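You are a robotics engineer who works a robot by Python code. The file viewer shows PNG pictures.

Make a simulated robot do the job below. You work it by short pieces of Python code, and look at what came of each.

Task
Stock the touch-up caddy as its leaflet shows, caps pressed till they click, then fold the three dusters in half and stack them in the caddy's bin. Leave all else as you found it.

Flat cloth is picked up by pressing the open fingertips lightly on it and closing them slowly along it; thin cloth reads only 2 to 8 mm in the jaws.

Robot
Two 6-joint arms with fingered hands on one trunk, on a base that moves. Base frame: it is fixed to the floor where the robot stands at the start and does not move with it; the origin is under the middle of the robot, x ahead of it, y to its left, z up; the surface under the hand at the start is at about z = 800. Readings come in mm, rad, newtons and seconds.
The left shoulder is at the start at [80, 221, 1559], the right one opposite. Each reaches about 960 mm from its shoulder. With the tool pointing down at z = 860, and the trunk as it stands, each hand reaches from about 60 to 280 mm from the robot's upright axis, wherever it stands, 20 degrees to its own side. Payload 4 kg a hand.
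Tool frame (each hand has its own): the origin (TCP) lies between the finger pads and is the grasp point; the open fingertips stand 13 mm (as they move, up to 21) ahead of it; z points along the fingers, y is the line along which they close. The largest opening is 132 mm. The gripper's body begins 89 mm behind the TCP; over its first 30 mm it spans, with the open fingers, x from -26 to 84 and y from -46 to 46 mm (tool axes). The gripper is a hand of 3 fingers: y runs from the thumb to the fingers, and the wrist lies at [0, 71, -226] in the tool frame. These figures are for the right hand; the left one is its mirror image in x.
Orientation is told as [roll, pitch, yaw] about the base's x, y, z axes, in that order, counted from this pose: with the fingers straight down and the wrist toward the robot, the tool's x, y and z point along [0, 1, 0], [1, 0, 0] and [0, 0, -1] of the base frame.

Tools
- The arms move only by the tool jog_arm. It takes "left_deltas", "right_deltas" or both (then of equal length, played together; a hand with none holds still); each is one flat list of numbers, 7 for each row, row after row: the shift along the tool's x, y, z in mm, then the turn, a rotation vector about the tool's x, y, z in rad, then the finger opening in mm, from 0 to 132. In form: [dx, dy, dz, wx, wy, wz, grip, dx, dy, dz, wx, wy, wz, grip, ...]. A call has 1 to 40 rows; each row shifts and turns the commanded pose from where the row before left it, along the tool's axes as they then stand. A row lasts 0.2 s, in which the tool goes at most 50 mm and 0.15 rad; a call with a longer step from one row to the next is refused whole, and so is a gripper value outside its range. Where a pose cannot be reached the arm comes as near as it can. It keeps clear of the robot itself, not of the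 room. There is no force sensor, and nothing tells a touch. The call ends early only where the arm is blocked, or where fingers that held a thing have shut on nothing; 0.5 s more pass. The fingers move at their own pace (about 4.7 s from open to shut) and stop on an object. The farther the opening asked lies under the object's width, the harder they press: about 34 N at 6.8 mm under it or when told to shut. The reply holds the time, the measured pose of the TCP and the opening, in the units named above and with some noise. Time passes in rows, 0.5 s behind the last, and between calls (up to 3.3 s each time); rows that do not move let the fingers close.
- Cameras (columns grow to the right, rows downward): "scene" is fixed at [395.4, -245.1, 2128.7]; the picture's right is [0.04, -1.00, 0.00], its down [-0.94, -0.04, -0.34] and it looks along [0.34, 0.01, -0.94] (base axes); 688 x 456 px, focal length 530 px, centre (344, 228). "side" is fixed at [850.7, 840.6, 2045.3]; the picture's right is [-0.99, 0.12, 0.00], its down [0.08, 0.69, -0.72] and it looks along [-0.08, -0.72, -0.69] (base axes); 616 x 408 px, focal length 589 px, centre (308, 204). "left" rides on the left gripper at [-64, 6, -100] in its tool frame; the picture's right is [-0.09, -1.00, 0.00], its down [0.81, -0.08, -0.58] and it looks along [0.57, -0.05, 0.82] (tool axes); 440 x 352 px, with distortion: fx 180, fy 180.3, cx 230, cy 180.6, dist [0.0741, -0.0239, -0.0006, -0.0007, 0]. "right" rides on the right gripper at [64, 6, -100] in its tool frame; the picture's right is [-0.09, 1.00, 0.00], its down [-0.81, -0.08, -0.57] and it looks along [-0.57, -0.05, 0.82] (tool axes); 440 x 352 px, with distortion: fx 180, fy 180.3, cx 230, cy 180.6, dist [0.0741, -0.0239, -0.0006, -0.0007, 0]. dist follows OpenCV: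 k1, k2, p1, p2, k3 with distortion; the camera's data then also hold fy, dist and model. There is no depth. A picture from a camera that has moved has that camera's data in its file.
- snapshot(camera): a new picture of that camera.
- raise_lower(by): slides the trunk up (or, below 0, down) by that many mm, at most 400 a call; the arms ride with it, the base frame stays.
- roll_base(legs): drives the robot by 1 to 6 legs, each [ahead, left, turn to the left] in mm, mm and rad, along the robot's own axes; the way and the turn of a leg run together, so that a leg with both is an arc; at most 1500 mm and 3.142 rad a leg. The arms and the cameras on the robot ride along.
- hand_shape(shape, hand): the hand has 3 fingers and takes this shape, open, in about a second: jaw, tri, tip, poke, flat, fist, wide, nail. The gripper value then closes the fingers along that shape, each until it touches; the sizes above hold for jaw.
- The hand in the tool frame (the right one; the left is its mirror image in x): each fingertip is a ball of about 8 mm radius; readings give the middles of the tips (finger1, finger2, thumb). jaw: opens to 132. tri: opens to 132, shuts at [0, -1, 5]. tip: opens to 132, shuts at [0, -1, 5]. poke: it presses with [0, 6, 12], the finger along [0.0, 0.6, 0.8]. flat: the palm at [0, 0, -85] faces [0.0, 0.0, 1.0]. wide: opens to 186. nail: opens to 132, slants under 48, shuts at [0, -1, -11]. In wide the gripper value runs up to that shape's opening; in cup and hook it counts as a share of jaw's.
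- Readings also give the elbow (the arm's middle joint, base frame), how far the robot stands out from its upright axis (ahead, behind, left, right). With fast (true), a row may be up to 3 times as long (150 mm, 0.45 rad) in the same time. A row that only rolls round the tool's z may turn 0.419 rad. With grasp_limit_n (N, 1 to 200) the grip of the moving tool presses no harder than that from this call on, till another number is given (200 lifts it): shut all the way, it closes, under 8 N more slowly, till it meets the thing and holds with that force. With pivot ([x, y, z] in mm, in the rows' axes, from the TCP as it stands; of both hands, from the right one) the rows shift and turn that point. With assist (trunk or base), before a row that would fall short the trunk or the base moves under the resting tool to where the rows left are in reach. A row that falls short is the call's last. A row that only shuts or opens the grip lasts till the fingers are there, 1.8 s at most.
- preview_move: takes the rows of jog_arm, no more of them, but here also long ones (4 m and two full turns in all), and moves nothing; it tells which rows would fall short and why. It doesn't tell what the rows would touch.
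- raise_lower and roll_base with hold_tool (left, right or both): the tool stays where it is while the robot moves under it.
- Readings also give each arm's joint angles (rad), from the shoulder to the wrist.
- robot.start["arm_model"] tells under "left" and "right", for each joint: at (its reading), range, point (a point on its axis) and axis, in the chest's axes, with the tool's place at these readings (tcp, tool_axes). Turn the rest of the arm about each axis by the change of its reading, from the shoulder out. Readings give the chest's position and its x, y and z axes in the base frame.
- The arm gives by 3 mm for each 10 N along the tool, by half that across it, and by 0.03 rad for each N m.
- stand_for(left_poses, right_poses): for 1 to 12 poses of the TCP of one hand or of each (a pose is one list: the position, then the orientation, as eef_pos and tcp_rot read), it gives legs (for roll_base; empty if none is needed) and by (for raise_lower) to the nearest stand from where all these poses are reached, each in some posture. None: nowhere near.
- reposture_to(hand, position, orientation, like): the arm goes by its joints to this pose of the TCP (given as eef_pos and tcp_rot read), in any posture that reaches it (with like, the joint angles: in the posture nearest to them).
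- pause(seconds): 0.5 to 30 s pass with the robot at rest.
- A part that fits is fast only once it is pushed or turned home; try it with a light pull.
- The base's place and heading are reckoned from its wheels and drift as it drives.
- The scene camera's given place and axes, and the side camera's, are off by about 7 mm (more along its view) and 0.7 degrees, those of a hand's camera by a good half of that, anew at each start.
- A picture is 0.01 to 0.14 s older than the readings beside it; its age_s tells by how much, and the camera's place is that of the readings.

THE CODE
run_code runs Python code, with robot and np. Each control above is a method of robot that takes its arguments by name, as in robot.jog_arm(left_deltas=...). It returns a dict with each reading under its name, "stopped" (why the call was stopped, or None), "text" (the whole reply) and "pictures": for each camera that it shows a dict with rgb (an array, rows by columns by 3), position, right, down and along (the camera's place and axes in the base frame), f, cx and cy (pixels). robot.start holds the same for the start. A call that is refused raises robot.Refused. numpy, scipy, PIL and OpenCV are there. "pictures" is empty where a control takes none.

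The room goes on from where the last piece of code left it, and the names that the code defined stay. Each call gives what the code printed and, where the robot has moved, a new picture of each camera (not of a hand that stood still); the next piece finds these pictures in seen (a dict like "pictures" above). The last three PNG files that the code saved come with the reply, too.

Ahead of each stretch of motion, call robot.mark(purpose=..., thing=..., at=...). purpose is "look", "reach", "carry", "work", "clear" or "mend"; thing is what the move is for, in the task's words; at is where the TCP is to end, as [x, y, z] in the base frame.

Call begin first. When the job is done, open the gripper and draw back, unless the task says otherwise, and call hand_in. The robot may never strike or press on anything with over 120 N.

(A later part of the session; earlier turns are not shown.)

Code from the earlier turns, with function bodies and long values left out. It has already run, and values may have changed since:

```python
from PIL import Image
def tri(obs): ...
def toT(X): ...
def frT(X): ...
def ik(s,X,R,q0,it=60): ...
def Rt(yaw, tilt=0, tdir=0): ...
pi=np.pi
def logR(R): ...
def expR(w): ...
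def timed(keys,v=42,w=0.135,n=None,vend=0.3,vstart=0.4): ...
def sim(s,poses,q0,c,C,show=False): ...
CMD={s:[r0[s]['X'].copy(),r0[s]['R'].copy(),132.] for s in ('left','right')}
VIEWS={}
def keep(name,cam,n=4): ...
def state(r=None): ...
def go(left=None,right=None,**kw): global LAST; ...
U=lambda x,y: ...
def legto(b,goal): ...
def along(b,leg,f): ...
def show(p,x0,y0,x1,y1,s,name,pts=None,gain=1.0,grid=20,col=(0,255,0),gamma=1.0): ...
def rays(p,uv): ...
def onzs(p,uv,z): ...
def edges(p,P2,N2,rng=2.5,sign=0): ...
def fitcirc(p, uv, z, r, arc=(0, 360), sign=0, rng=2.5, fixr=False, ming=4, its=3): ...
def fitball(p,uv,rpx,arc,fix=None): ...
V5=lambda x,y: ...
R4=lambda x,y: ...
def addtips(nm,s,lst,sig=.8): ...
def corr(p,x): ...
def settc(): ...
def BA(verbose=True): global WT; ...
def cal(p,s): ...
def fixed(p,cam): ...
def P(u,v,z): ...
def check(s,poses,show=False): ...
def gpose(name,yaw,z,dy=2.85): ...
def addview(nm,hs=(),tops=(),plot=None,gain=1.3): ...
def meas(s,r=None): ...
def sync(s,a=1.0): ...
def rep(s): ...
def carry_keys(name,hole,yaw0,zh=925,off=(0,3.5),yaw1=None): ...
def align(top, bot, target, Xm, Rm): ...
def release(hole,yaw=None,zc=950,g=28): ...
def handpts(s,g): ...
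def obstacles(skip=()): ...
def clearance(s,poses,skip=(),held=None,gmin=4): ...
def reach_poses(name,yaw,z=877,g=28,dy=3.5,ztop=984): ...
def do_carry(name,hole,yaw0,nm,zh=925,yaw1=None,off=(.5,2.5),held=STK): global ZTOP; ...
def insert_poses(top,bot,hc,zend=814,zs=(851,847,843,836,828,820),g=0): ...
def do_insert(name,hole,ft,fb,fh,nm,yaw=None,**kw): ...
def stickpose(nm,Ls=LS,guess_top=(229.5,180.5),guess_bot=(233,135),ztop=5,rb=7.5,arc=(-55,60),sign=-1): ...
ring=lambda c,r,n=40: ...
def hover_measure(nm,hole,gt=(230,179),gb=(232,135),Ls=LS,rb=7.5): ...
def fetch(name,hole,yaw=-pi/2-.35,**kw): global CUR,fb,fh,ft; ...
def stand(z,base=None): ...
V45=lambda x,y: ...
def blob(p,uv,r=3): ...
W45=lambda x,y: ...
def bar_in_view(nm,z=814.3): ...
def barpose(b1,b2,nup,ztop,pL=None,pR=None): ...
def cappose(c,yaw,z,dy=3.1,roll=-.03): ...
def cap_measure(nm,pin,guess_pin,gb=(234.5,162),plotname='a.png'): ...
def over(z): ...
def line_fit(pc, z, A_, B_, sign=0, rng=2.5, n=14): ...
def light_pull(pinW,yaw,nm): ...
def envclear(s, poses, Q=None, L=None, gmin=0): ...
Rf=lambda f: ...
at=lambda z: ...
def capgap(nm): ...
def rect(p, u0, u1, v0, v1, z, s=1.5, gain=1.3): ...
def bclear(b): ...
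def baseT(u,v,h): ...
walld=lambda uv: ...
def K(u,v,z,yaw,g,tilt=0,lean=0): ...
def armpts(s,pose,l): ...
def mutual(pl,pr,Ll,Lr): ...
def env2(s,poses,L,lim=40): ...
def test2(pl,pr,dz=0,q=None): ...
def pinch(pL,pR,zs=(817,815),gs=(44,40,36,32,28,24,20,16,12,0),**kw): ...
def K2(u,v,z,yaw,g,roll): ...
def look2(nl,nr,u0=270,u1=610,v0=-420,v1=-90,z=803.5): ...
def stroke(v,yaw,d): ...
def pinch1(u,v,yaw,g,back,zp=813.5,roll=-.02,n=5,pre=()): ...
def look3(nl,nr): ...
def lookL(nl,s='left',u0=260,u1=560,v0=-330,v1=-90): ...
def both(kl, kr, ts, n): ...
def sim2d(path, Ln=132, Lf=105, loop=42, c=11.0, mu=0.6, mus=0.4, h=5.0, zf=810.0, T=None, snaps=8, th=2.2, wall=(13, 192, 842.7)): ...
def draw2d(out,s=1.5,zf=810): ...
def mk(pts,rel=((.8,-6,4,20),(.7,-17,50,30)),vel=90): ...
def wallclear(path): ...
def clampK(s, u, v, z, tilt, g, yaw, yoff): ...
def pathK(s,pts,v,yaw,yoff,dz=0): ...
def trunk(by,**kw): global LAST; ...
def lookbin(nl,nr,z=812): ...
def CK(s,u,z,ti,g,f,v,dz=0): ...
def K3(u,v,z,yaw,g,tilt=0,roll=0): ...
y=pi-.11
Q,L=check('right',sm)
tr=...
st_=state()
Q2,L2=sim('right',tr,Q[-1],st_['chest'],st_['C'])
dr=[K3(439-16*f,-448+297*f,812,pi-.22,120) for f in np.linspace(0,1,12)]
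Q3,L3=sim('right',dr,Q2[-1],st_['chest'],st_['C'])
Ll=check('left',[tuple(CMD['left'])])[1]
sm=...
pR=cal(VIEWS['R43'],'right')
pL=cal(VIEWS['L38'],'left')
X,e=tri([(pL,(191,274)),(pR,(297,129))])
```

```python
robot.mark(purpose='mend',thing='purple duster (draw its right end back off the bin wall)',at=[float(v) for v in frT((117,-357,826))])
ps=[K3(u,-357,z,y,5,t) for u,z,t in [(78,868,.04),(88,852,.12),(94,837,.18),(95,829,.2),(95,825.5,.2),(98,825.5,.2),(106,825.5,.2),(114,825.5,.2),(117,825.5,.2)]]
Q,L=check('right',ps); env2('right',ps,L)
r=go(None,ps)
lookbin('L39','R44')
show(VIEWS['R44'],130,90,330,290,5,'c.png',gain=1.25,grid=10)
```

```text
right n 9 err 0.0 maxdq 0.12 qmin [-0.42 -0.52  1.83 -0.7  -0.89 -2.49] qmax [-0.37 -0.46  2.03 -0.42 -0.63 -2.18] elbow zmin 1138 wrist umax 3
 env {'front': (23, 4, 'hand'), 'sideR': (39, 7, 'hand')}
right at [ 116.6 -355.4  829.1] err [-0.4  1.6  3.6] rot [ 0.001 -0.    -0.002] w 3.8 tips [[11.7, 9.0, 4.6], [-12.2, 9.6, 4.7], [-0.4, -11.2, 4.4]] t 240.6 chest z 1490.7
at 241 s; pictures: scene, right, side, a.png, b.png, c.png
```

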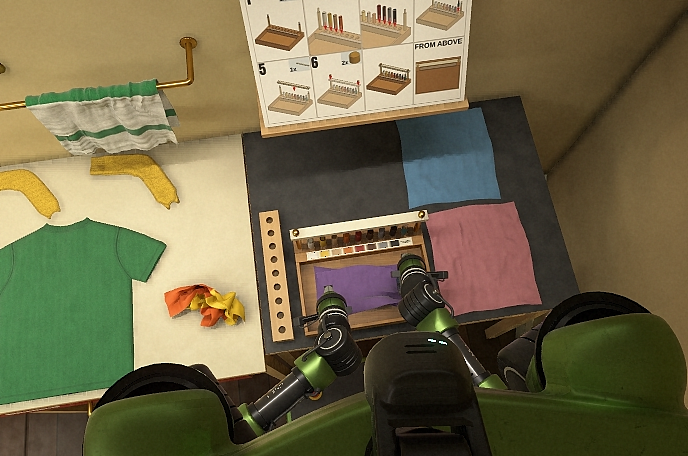

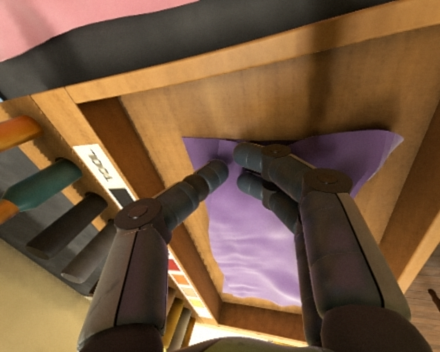

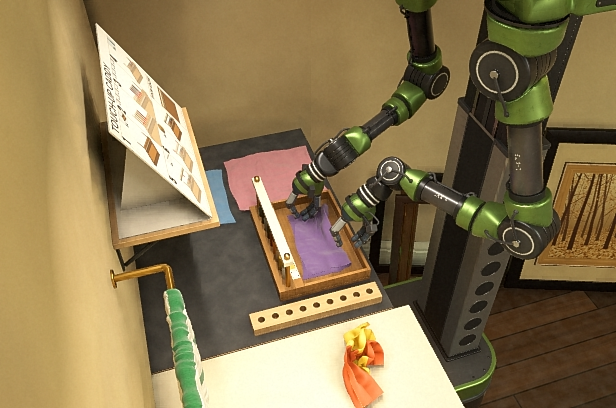

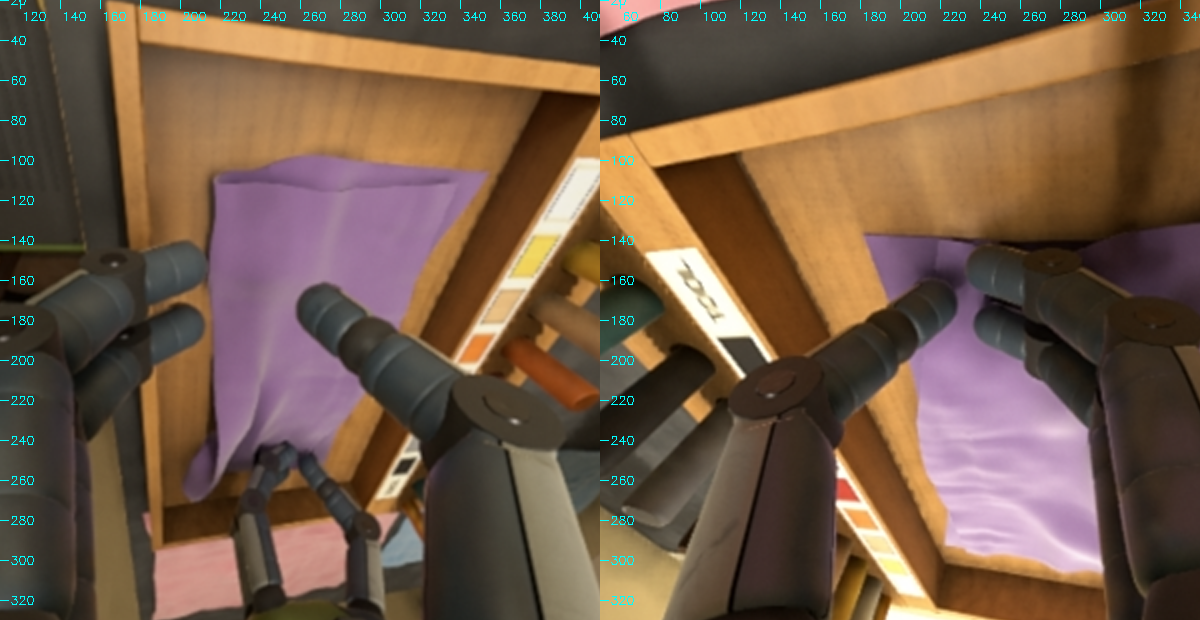

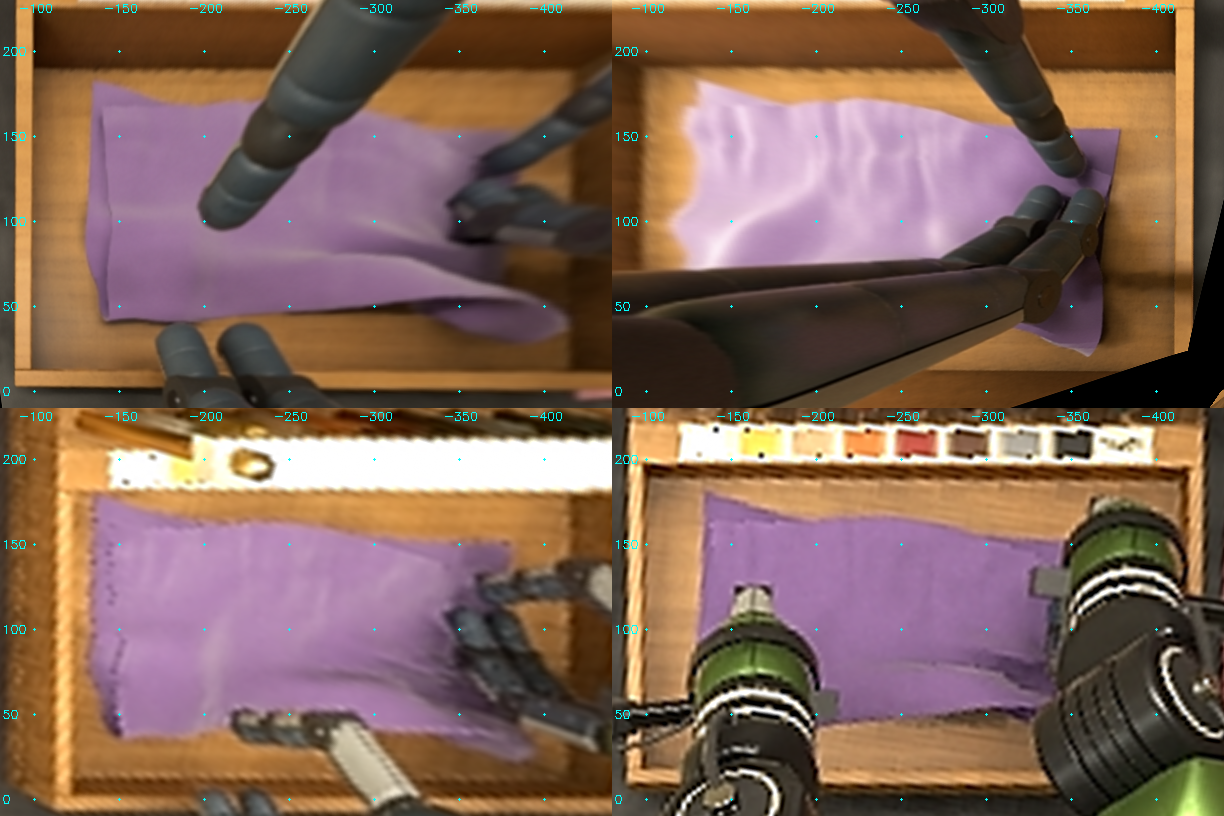

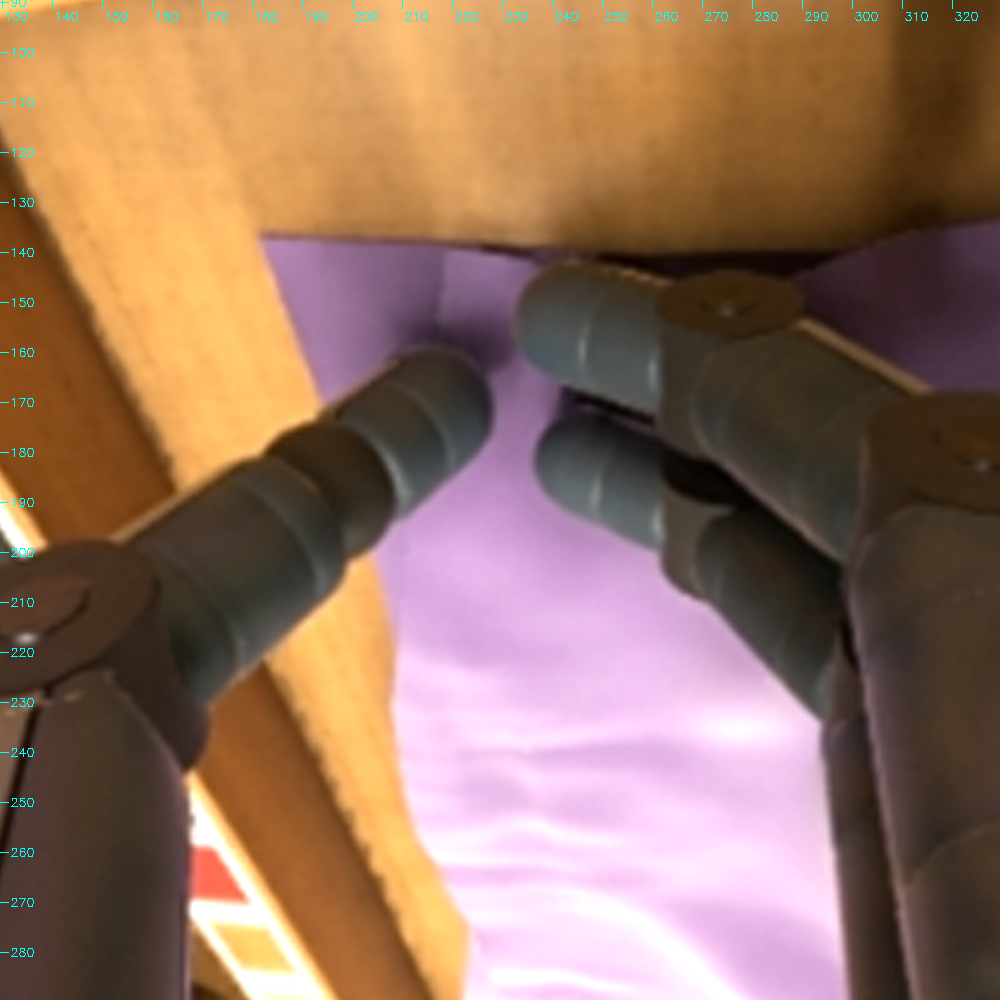

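```python
ps=[K3(u,v,z,y,5,.2) for u,v,z in [(121,-357.5,828),(128,-358.5,828),(134,-359.5,828),(134,-359.5,832),(128,-359.5,846),(112,-359.5,862)]]
r=go(None,ps)
lookbin('L40','R45')
a=show(VIEWS['R45'],150,90,350,290,4,'c.png',gain=1.25,grid=10); b=show(VIEWS['L40'],180,190,280,290,8,'c.png',gain=1.35,grid=10); Image.fromarray(np.hstack([a,b])).save('c.png')
```

```text
right at [ 112.  -359.   861.2] err [-0.   0.5 -0.8] rot [ 0.001  0.002 -0.002] w 5.2 tips [[12.1, 11.4, 5.3], [-12.5, 11.2, 4.8], [-0.4, -11.2, 4.4]] t 242.4 chest z 1490.6
at 242 s; pictures: scene, right, side, a.png, b.png, c.png
```

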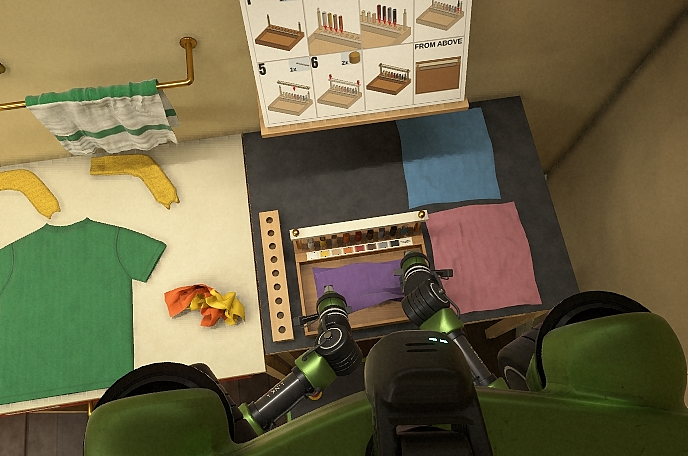

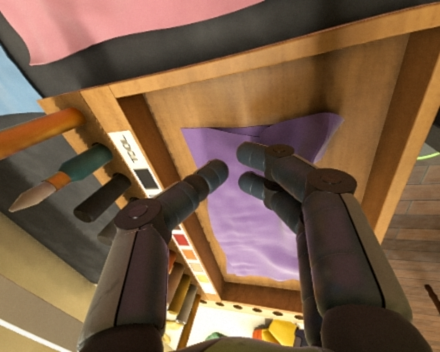

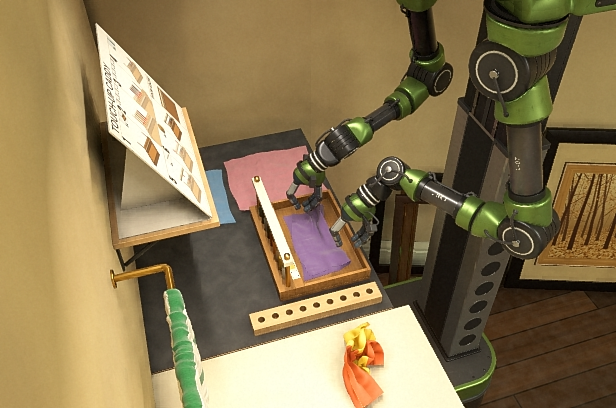

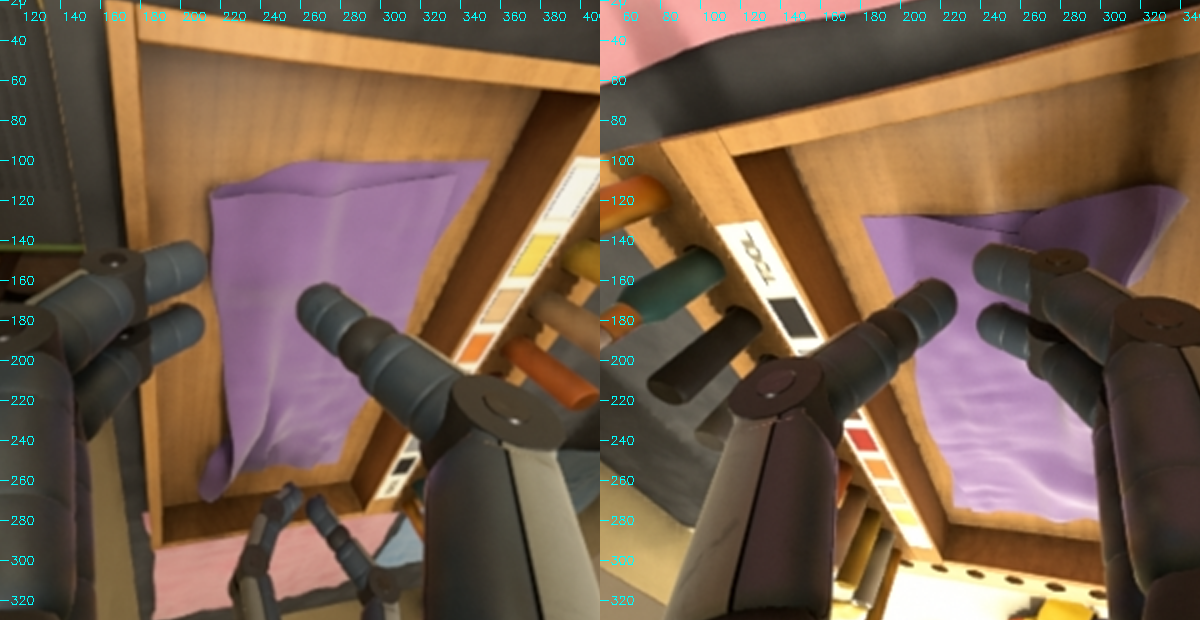

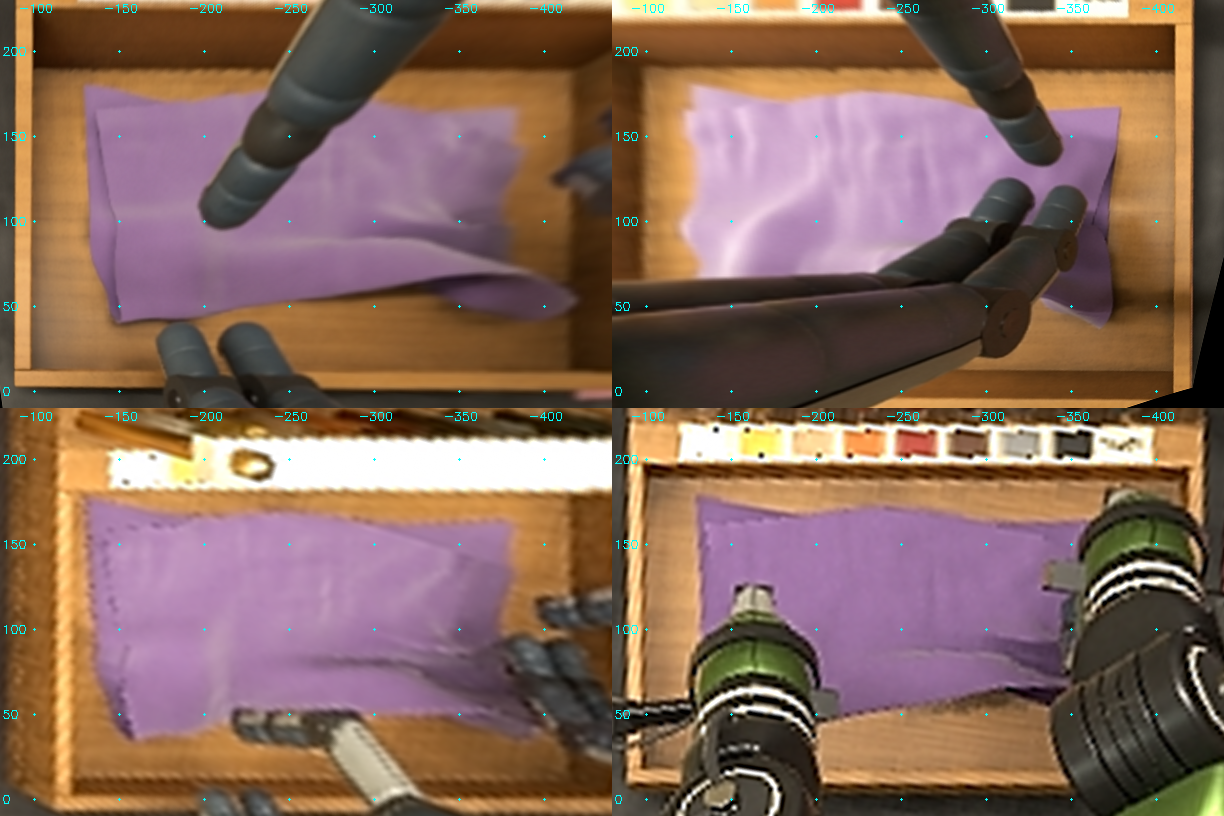

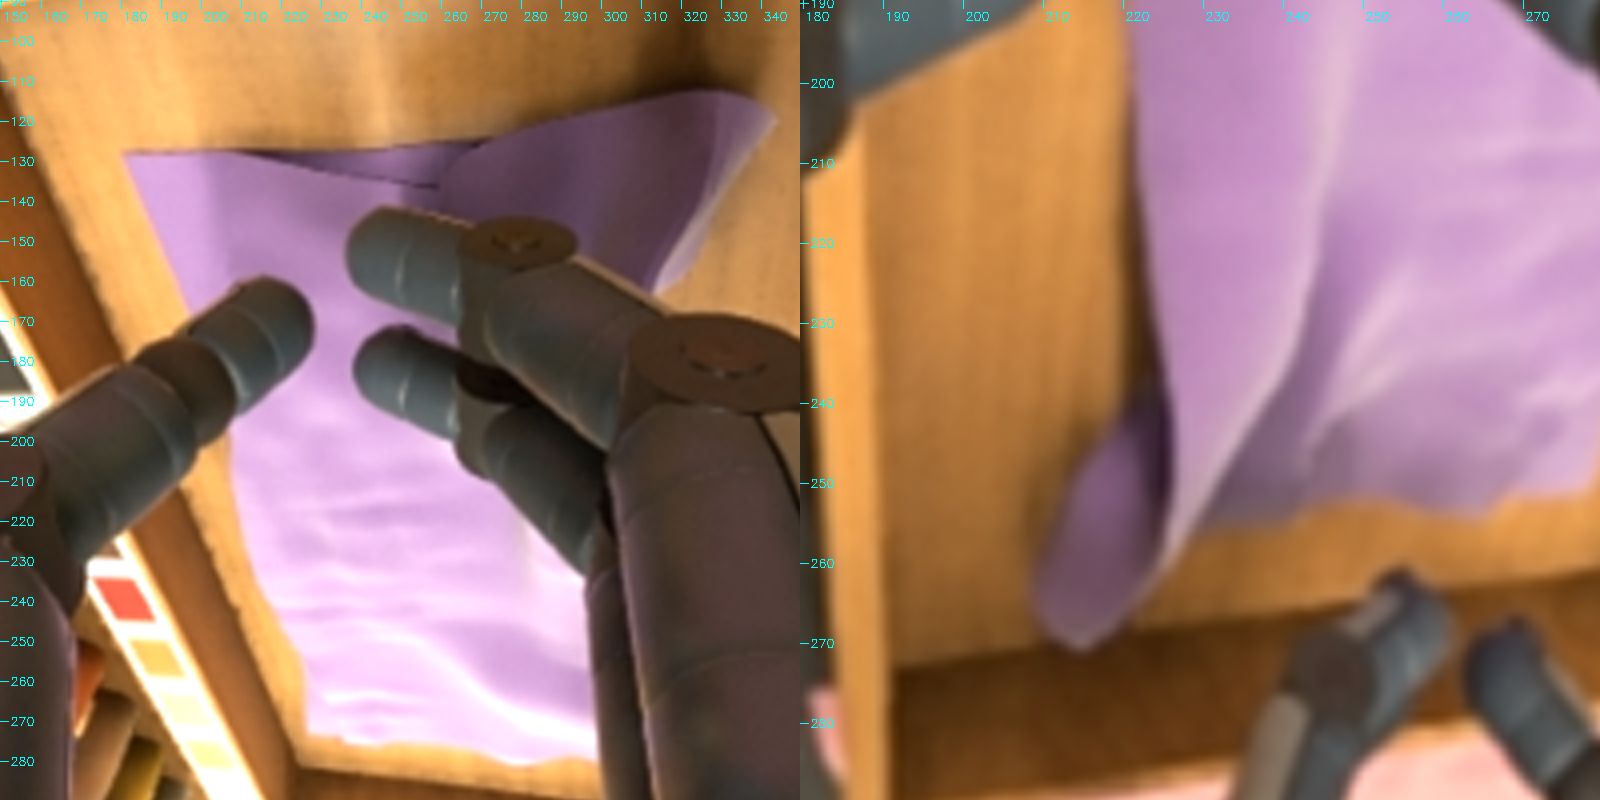

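```python
robot.mark(purpose='work',thing='purple duster (pat its fold flat)',at=[float(v) for v in frT((64,-354,830))])
ps=[K3(u,v,z,y,5,t) for u,v,z,t in [(96,-358,863,.13),(78,-356,862,.05),(67,-354,855,0),(65,-354,845,-.02),(64,-354,835,-.02),(64,-354,829,-.02),(64,-354,829,-.02),(64,-354,836,-.02),(66,-354,855,-.02),(74,-355,880,0)]]
Q,L=check('right',ps); env2('right',ps,L)
r=go(None,ps)
lookbin('L41','R46')
a=show(VIEWS['R46'],130,90,330,290,4,'c.png',gain=1.25,grid=10); b=show(VIEWS['L41'],180,190,280,290,8,'c.png',gain=1.35,grid=10); Image.fromarray(np.hstack([a,b])).save('c.png')
```

```text
right n 10 err 0.0 maxdq 0.09 qmin [-0.4  -0.51  1.91 -0.5  -0.97 -2.53] qmax [-0.38 -0.49  2.07 -0.38 -0.78 -2.41] elbow zmin 1141 wrist umax 4
 env {'front': (12, 5, 'hand')}
right at [  73.2 -354.4  878.6] err [-0.8  0.6 -1.4] rot [ 0.     0.002 -0.004] w 5.2 tips [[12.1, 11.4, 5.3], [-12.5, 11.2, 4.8], [-0.4, -11.2, 4.4]] t 244.8 chest z 1490.7
at 245 s; pictures: scene, right, side, a.png, b.png, c.png
```

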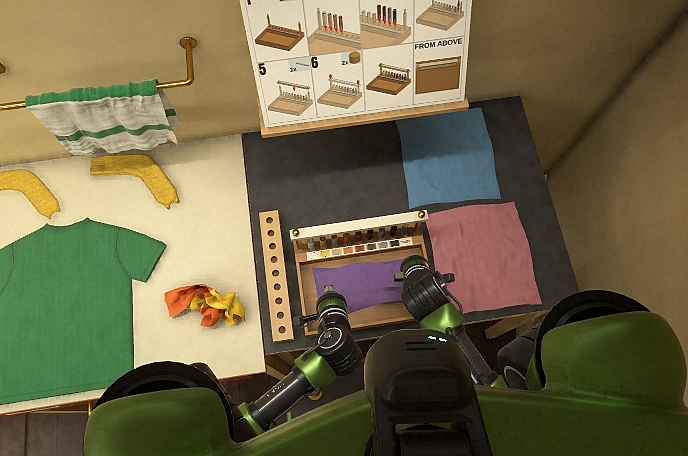

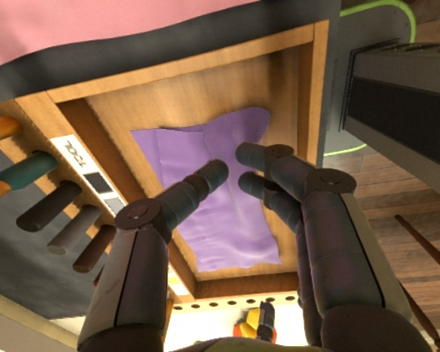

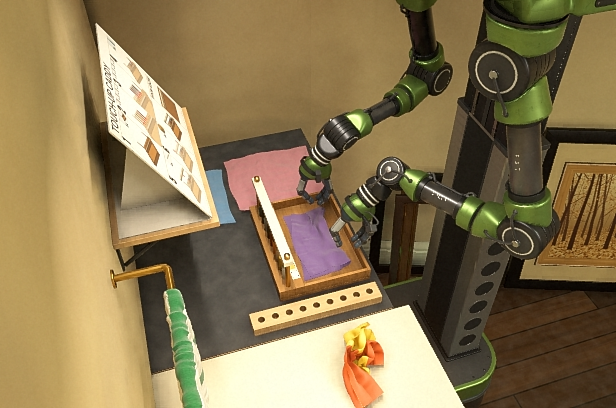

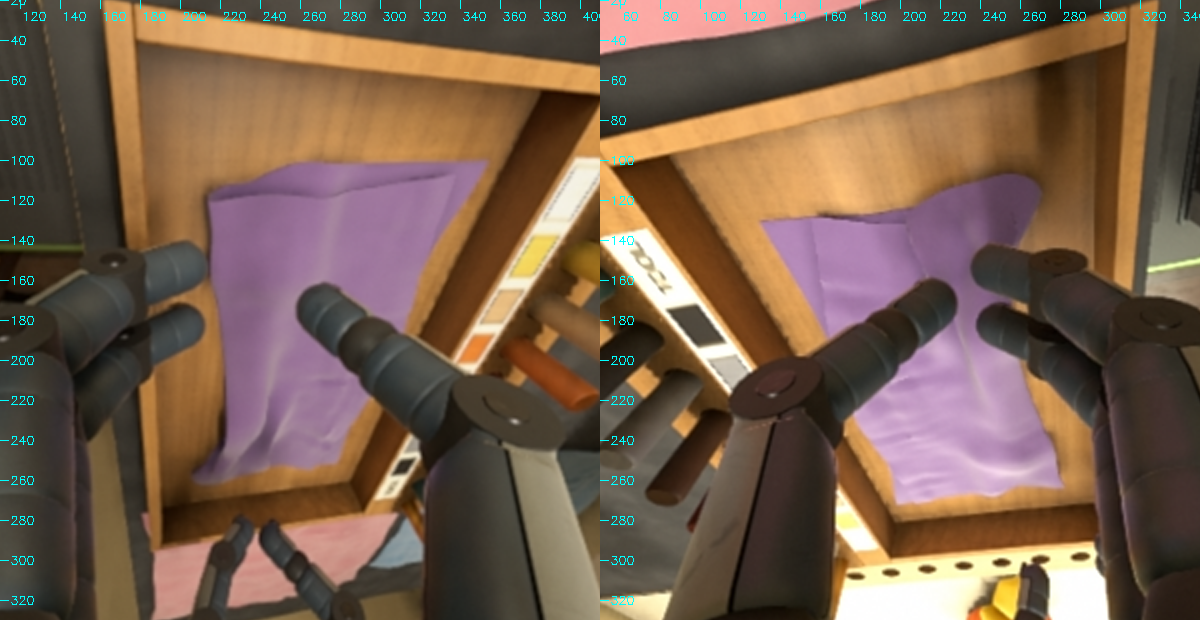

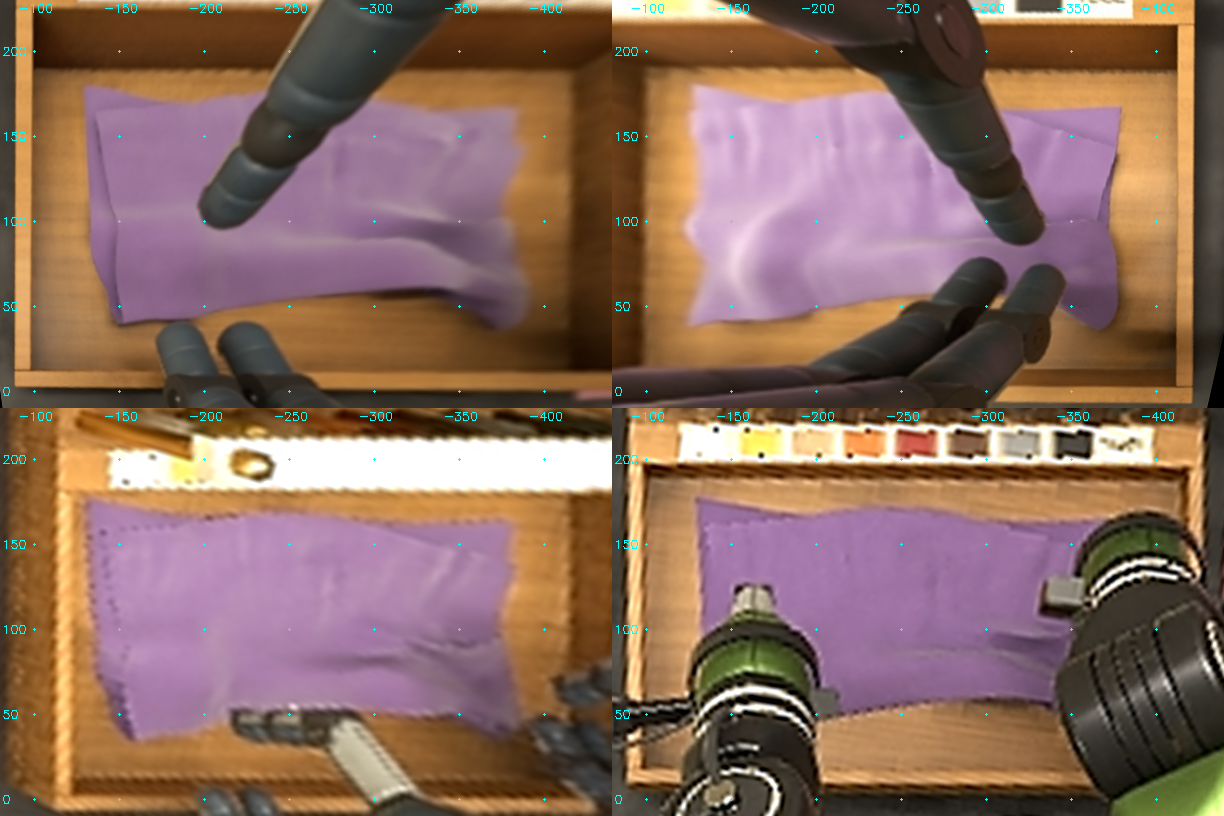

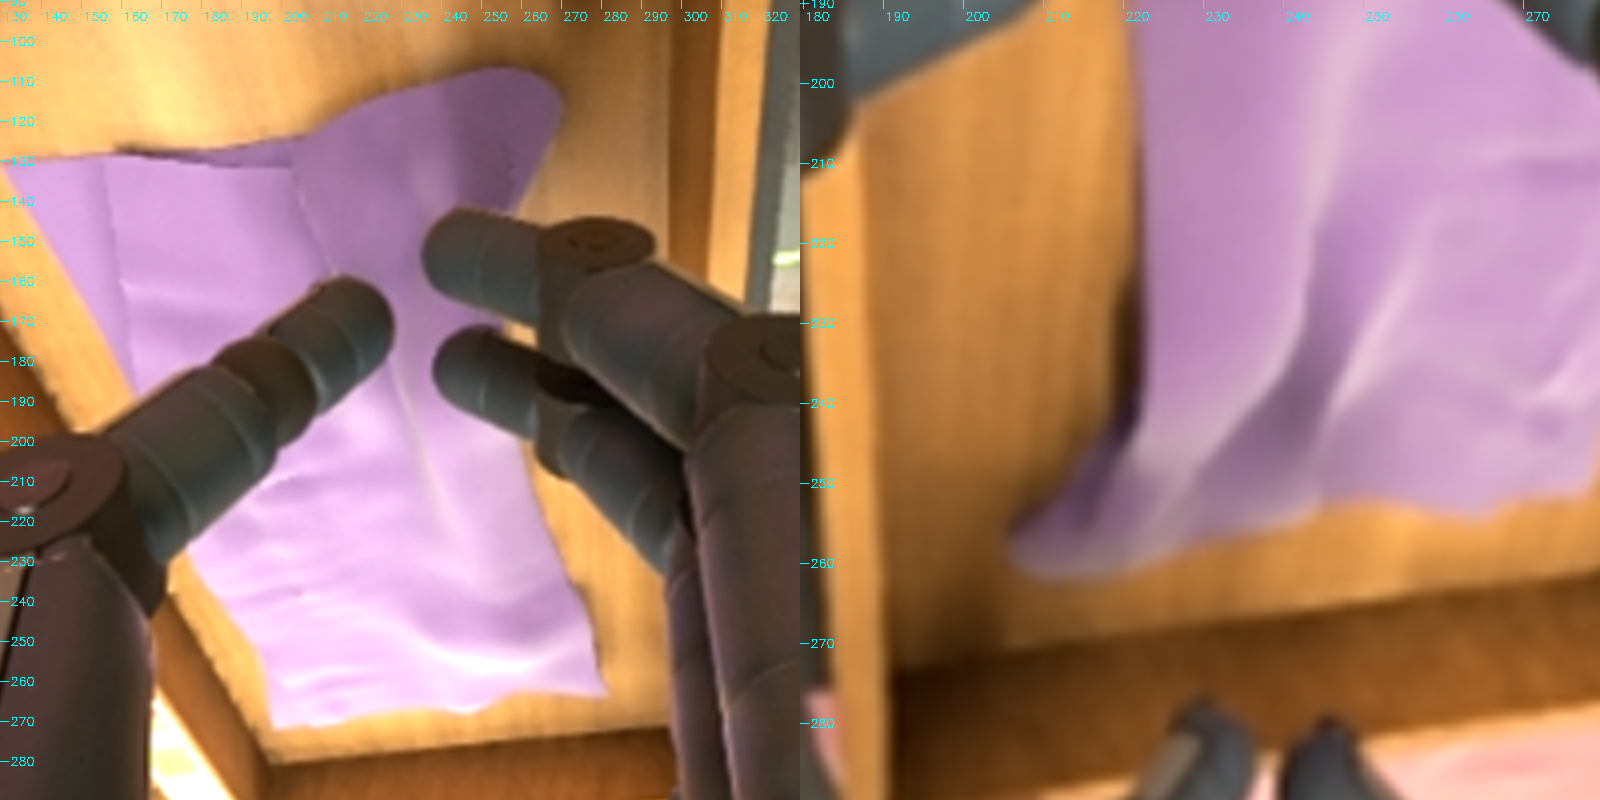

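```python
st_=state(); dz=-70
q0={s:ik(s,st_['C'].T@(CMD[s][0]-st_['chest']-[0,0,dz]),st_['C'].T@CMD[s][1],st_[s]['q'])[0] for s in ('left','right')}; print(q0)
tr=timed([tuple(CMD['right']),K3(120,-355,955,pi-.13,24),K3(200,-358,992,pi-.16,44),K3(278,-366,992,pi-.18,62),K3(322,-385,948,pi-.2,78),K3(340,-408,880,pi-.2,95),K3(382,-432,836,pi-.22,110),K3(432,-446,828,pi-.22,116),K3(439,-448,824,pi-.22,116)],v=42)
Q2,L2=sim('right',tr,q0['right'],st_['chest']+[0,0,dz],st_['C']); env2('right',tr,L2)
dr=[K3(439-12*f,-448+297*f,812,pi-.22,120) for f in np.linspace(0,1,12)]
Q3,L3=sim('right',dr,Q2[-1],st_['chest']+[0,0,dz],st_['C']); env2('right',dr,L3); print(Q3[:,3].round(2))
Ll=sim('left',[tuple(CMD['left'])],q0['left'],st_['chest']+[0,0,dz],st_['C'])[1]
mutual([tuple(CMD['left'])],tr+dr,Ll,np.vstack([L2,L3]))
```

```text
{'left': array([-1.034, -0.449,  0.   ,  2.212, -0.77 , -1.293, -2.075]), 'right': array([-0.382, -0.501,  0.   ,  2.273, -0.338, -1.161, -2.609])}
right n 15 err 0.0 maxdq 0.16 qmin [-0.37 -0.47  1.02 -0.32 -1.55 -2.87] qmax [ 0.02  0.49  2.37 -0.17 -0.83 -2.64] elbow zmin 1045 wrist umax 370
 env {'shelf': (30, 13, 'arm'), 'bar': (19, 7, 'hand'), 'capR': (24, 7, 'hand'), 'block': (30, 10, 'hand'), 'sticks': (30, 8, 'hand'), 'sideR': (30, 10, 'hand')}
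right n 12 err 0.0 maxdq 0.20 qmin [-0.49  0.49  0.38 -0.66 -0.84 -2.86] qmax [ 0.02  0.83  0.98 -0.18 -0.75 -2.05] elbow zmin 1109 wrist umax 370
 env {}
[0.97 0.98 0.98 0.97 0.95 0.92 0.88 0.83 0.77 0.69 0.58 0.38]
left n 1 err 0.0 maxdq 0.00 qmin [-1.03 -0.45  2.21 -0.77 -1.29 -2.07] qmax [-1.03 -0.45  2.21 -0.77 -1.29 -2.07] elbow zmin 1066 wrist umax -69
mutual [ 87. 101. 123. 126. 127. 130. 124. 122. 125. 128. 131. 134. 141. 149. 157. 158. 148. 138. 129. 120. 112. 103.  96.  90.  85.  85.  96.]
at 245 s; pictures: none, as the robot has not moved
```

```python
robot.mark(purpose='reach',thing='blue duster (its left edge, to slide it within reach of both hands)',at=[float(v) for v in frT((439,-448,824))])
trunk(-75,hold_tool='both')
for s in ('left','right'): sync(s)
tr=timed([tuple(CMD['right']),K3(120,-355,955,pi-.13,24),K3(200,-358,992,pi-.16,44),K3(278,-366,992,pi-.18,62),K3(322,-385,948,pi-.2,82),K3(340,-408,880,pi-.2,102),K3(382,-432,836,pi-.22,116),K3(432,-446,828,pi-.22,116),K3(439,-448,824,pi-.22,116)],v=40)
Q,L=check('right',tr); env2('right',tr,L)
```

```text
trunk rose -74.4 None
 meas [  45.94 -163.43  888.  ] err [ 0.53 -0.43  0.06] [-0.004  0.004  0.002]
 meas [  74.35 -354.52  879.8 ] err [ 0.35  0.48 -0.2 ] [ 0.     0.002 -0.004]
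right n 15 err 0.0 maxdq 0.16 qmin [-0.37 -0.47  1.04 -0.32 -1.56 -2.88] qmax [ 0.02  0.48  2.38 -0.17 -0.84 -2.64] elbow zmin 1040 wrist umax 370
 env {'shelf': (30, 13, 'arm'), 'bar': (19, 7, 'hand'), 'capR': (23, 7, 'hand'), 'block': (28, 10, 'hand'), 'sticks': (28, 8, 'hand'), 'sideR': (28, 10, 'hand')}
at 247 s; pictures: scene, side
```

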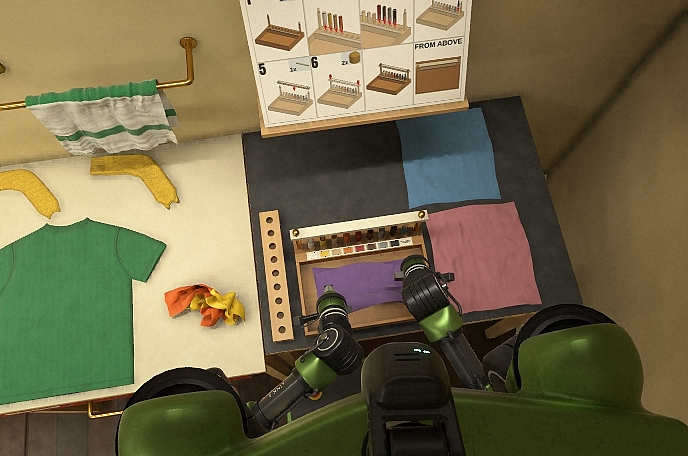

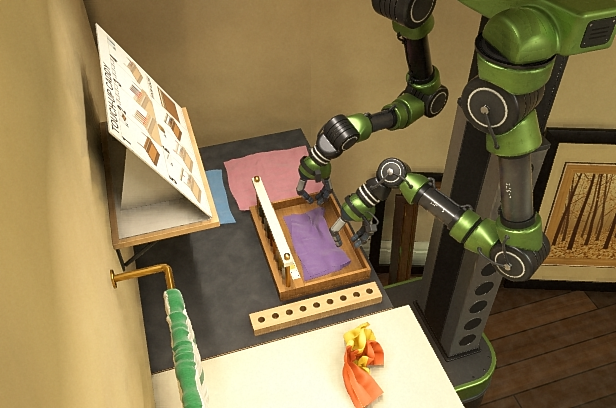

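```python
assert abs(state()['chest'][2]-1416)<8 and Q[:,6].min()>-2.97
r=go(None,tr)
keep('R47','right'); Image.fromarray(rect(cal(VIEWS['R47'],'right'),270,610,-700,-360,802.5,2.4,1.2)).save('a.png')
```

```text
right at [ 438.9 -446.7  822.8] err [-0.1  1.3 -1.2] rot [-0.002  0.003  0.003] w 116.0 tips [[12.2, 65.6, 4.9], [-11.7, 66.2, 4.9], [-0.7, -67.9, 4.6]] t 250.3 chest z 1416.3
at 250 s; pictures: scene, right, side, a.png
```

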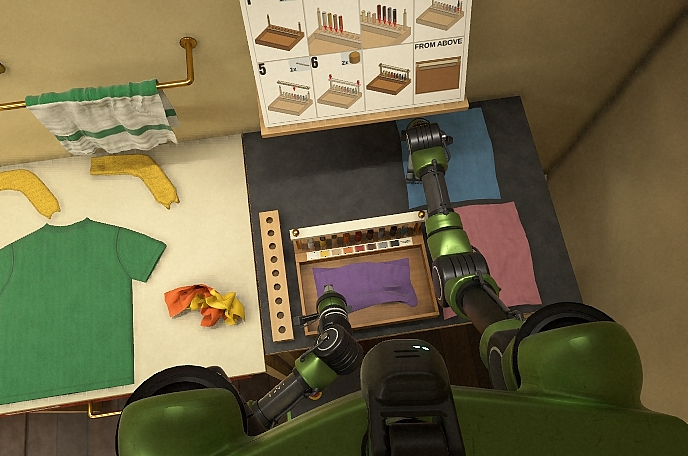

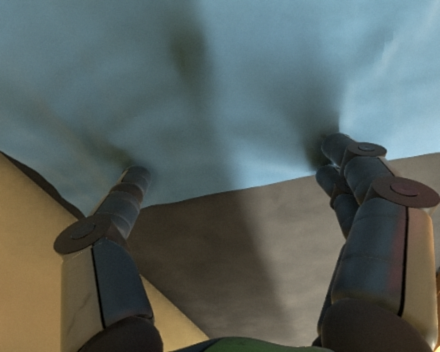

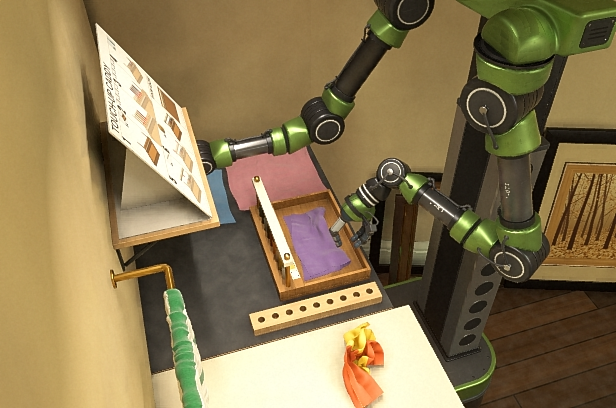

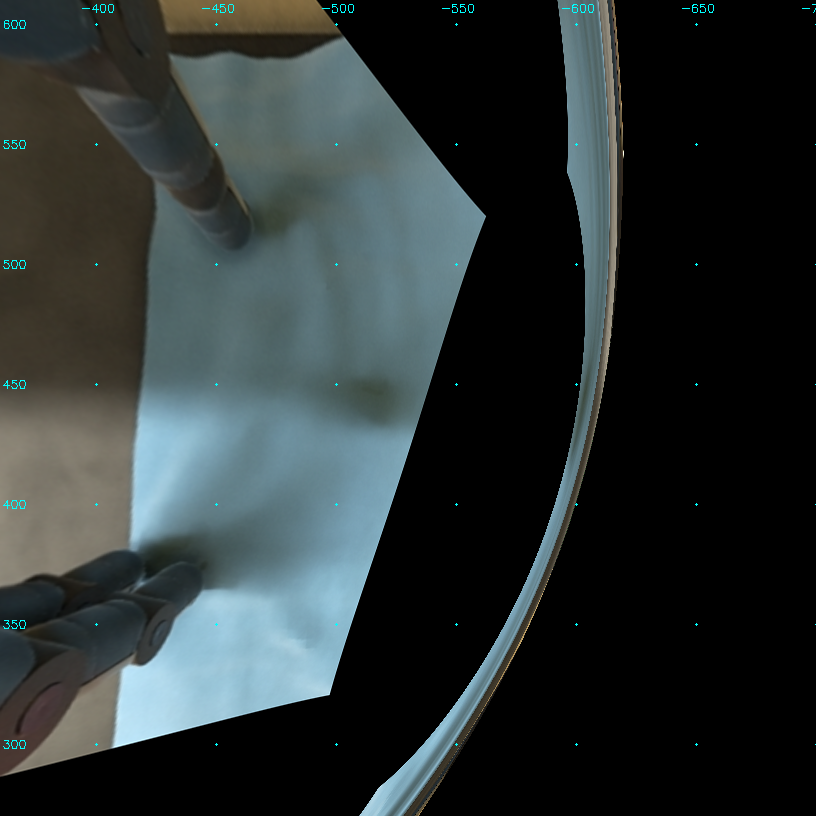

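```python
robot.mark(purpose='work',thing='blue duster (slide it within reach of both hands)',at=[float(v) for v in frT((427,-156,813))])
dr=[K3(439,-451,817,pi-.18,116),K3(439,-451,813.3,pi-.18,116)]+timed([K3(439,-451,813.3,pi-.18,116),K3(433,-304,813.3,pi-.16,119),K3(427,-156,813.3,pi-.14,122)],v=32,vstart=.2,vend=.15)
Q,L=check('right',dr); env2('right',dr,L); assert Q[:,6].min()>-2.97
r=go(None,dr)
def lookT(u0=260,u1=610,v0=-440,v1=-90):
    a=rect(fixed(keep('sd','side',8),'side'),u0,u1,v0,v1,802.5,1.9,1.2); b=rect(fixed(keep('sc','scene',8),'scene'),u0,u1,v0,v1,802.5,1.9,1.5)
    Image.fromarray(np.hstack([a,b])).save('c.png')
lookT()
```

```text
right n 14 err 0.0 maxdq 0.08 qmin [-0.47  0.48  0.58 -0.55 -0.85 -2.94] qmax [ 0.04  0.73  1.03 -0.13 -0.79 -2.24] elbow zmin 1101 wrist umax 369
 env {'shelf': (40, 0, 'arm')}
right at [ 426.3 -153.4  813.3] err [-0.7  2.6  0. ] rot [-0.005  0.003  0.002] w 121.7 tips [[12.7, 64.8, 5.3], [-12.8, 68.4, 5.9], [0.6, -65.6, 6.1]] t 253.7 chest z 1416.4
at 254 s; pictures: scene, right, side, c.png
```

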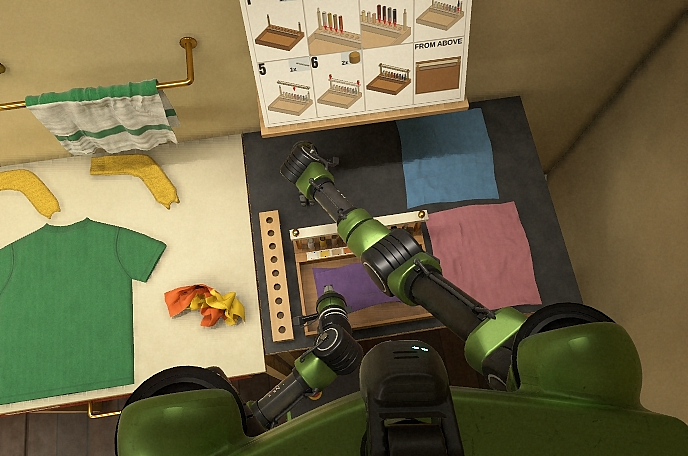

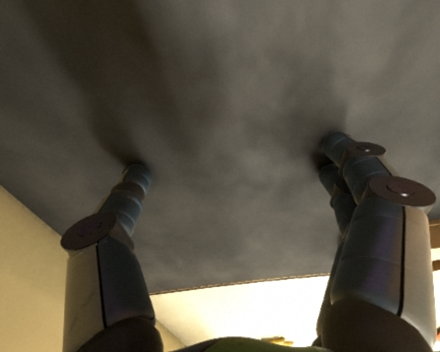

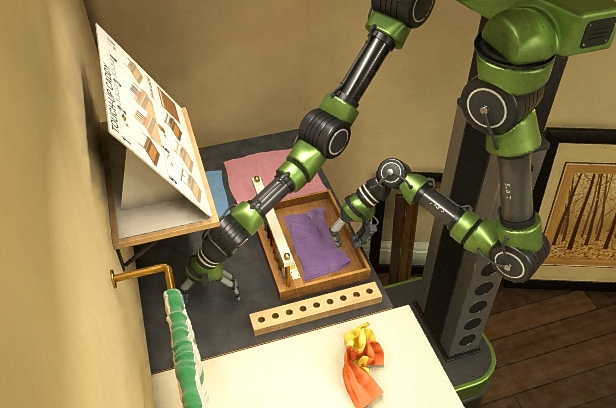

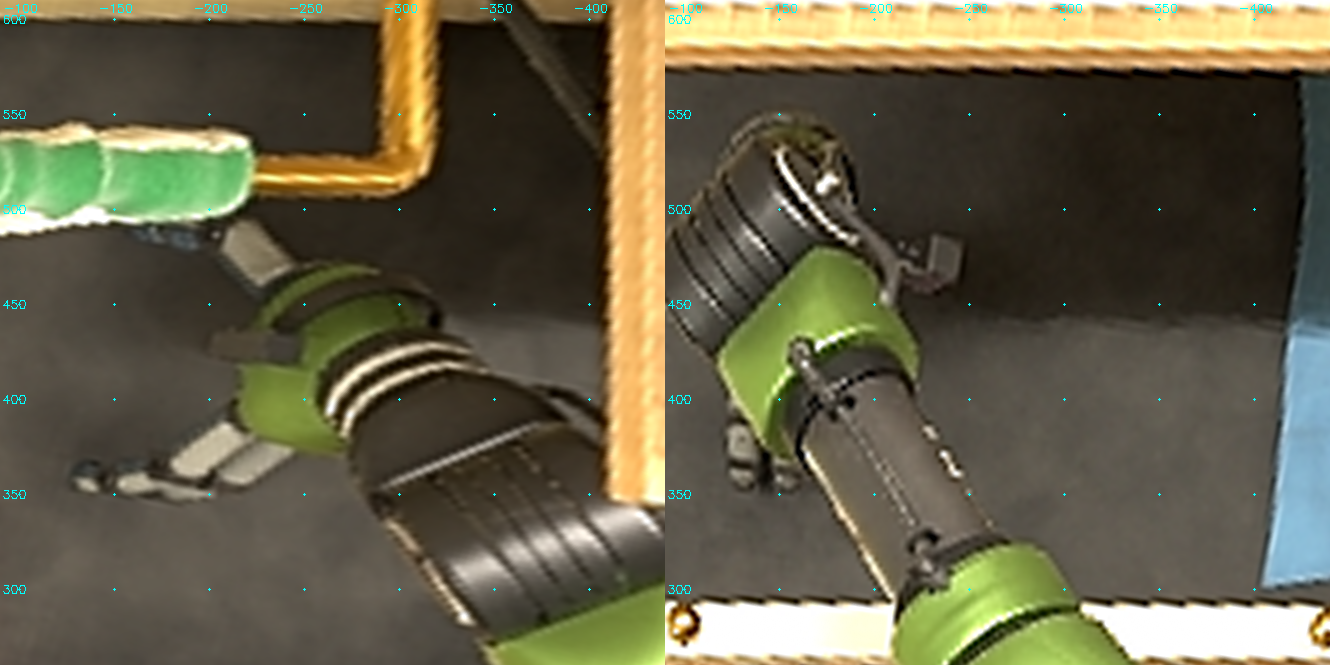

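```python
robot.mark(purpose='mend',thing='blue duster (pinch the left end of its midline to draw it over)',at=[float(v) for v in frT((437,-445,822))])
ps=[K3(427,-157,819,pi-.14,118)]+timed([K3(427,-158,822,pi-.14,46),K3(428,-185,832,pi-.14,46),K3(433,-320,834,pi-.15,46),K3(437,-430,832,pi-.16,46),K3(437,-445,823,pi-.16,46,0,.008)],n=13)
Q,L=check('right',ps); env2('right',ps,L); assert Q[:,6].min()>-2.98
r=go(None,ps)
keep('R48','right'); a=rect(cal(VIEWS['R48'],'right'),270,610,-560,-370,802,2.4,1.2); b=rect(cal(VIEWS['R26'],'right'),270,610,-560,-370,802,2.4,1.4); c=rect(cal(VIEWS['R34'],'right'),270,610,-560,-370,802,2.4,1.3); Image.fromarray(np.hstack([a,b,c])).save('a.png')
```

```text
right n 14 err 0.0 maxdq 0.11 qmin [-0.47  0.46  0.62 -0.53 -0.91 -2.96] qmax [ 0.03  0.72  1.1  -0.12 -0.81 -2.26] elbow zmin 1099 wrist umax 367
 env {'shelf': (24, 8, 'arm')}
right at [ 430.  -263.2  832. ] err [ -7.  181.8   9. ] rot [-0.    0.01  0.02] w 49.4 tips [[12.6, 32.2, 4.6], [-11.6, 32.7, 5.9], [0.1, -34.9, 3.6]] t 255.4 chest z 1416.3
STOPPED stopped in row 6 (right hand): the held thing left the tool; the commanded pose is now the measured one time: 255.4
left_eef_pos: [612.8, -199.4, 887.6]
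left_tcp_rot: [0.004, 0.196, -2.946]
left_gripper_width: 29.1
left_shape: jaw
left_fingertips: [[-11.3, 22.8, 4.4], [12.2, 22.9, 5.3], [0.0, -23.9, 4.1]]
left_joint angles: [-1.049, -0.456, 0.0, 2.232, -0.773, -1.312, -2.07]
left_elbow: [274.0, 37.0, 1063.0]
right_eef_pos: [1008.5, -223.9, 832.0]
right_tcp_rot: [0.002, -0.002, -3.089]
right_gripper_width: 49.4
right_shape: jaw
right_fingertips: [[12.6, 32.2, 4.6], [-11.6, 32.7, 5.9], [0.1, -34.9, 3.6]]
right_joint angles: [-0.304, 0.515, 0.0, 1.021, -0.36, -0.92, -2.567]
right_elbow: [637.0, -390.0, 1109.0]
right joints allow a turn about the tool's z of: [1.047, -0.175]
trunk travel left (down, up): [-669.0, 171.0]
robot x, y, heading: [323.6, -290.5, 0.196]
stands out: [760.0, 290.0, 410.0, 310.0]
chest position: [327.4, -293.3, 1416.3]
chest axes: [[0.9809, 0.1946, -0.0018], [-0.1946, 0.9809, 0.0001], [0.0018, 0.0003, 1.0]]
stopped in row 6 (right hand): the held thing left the tool; the commanded pose is now the measured one
at 255 s; pictures: scene, right, side, a.png
```

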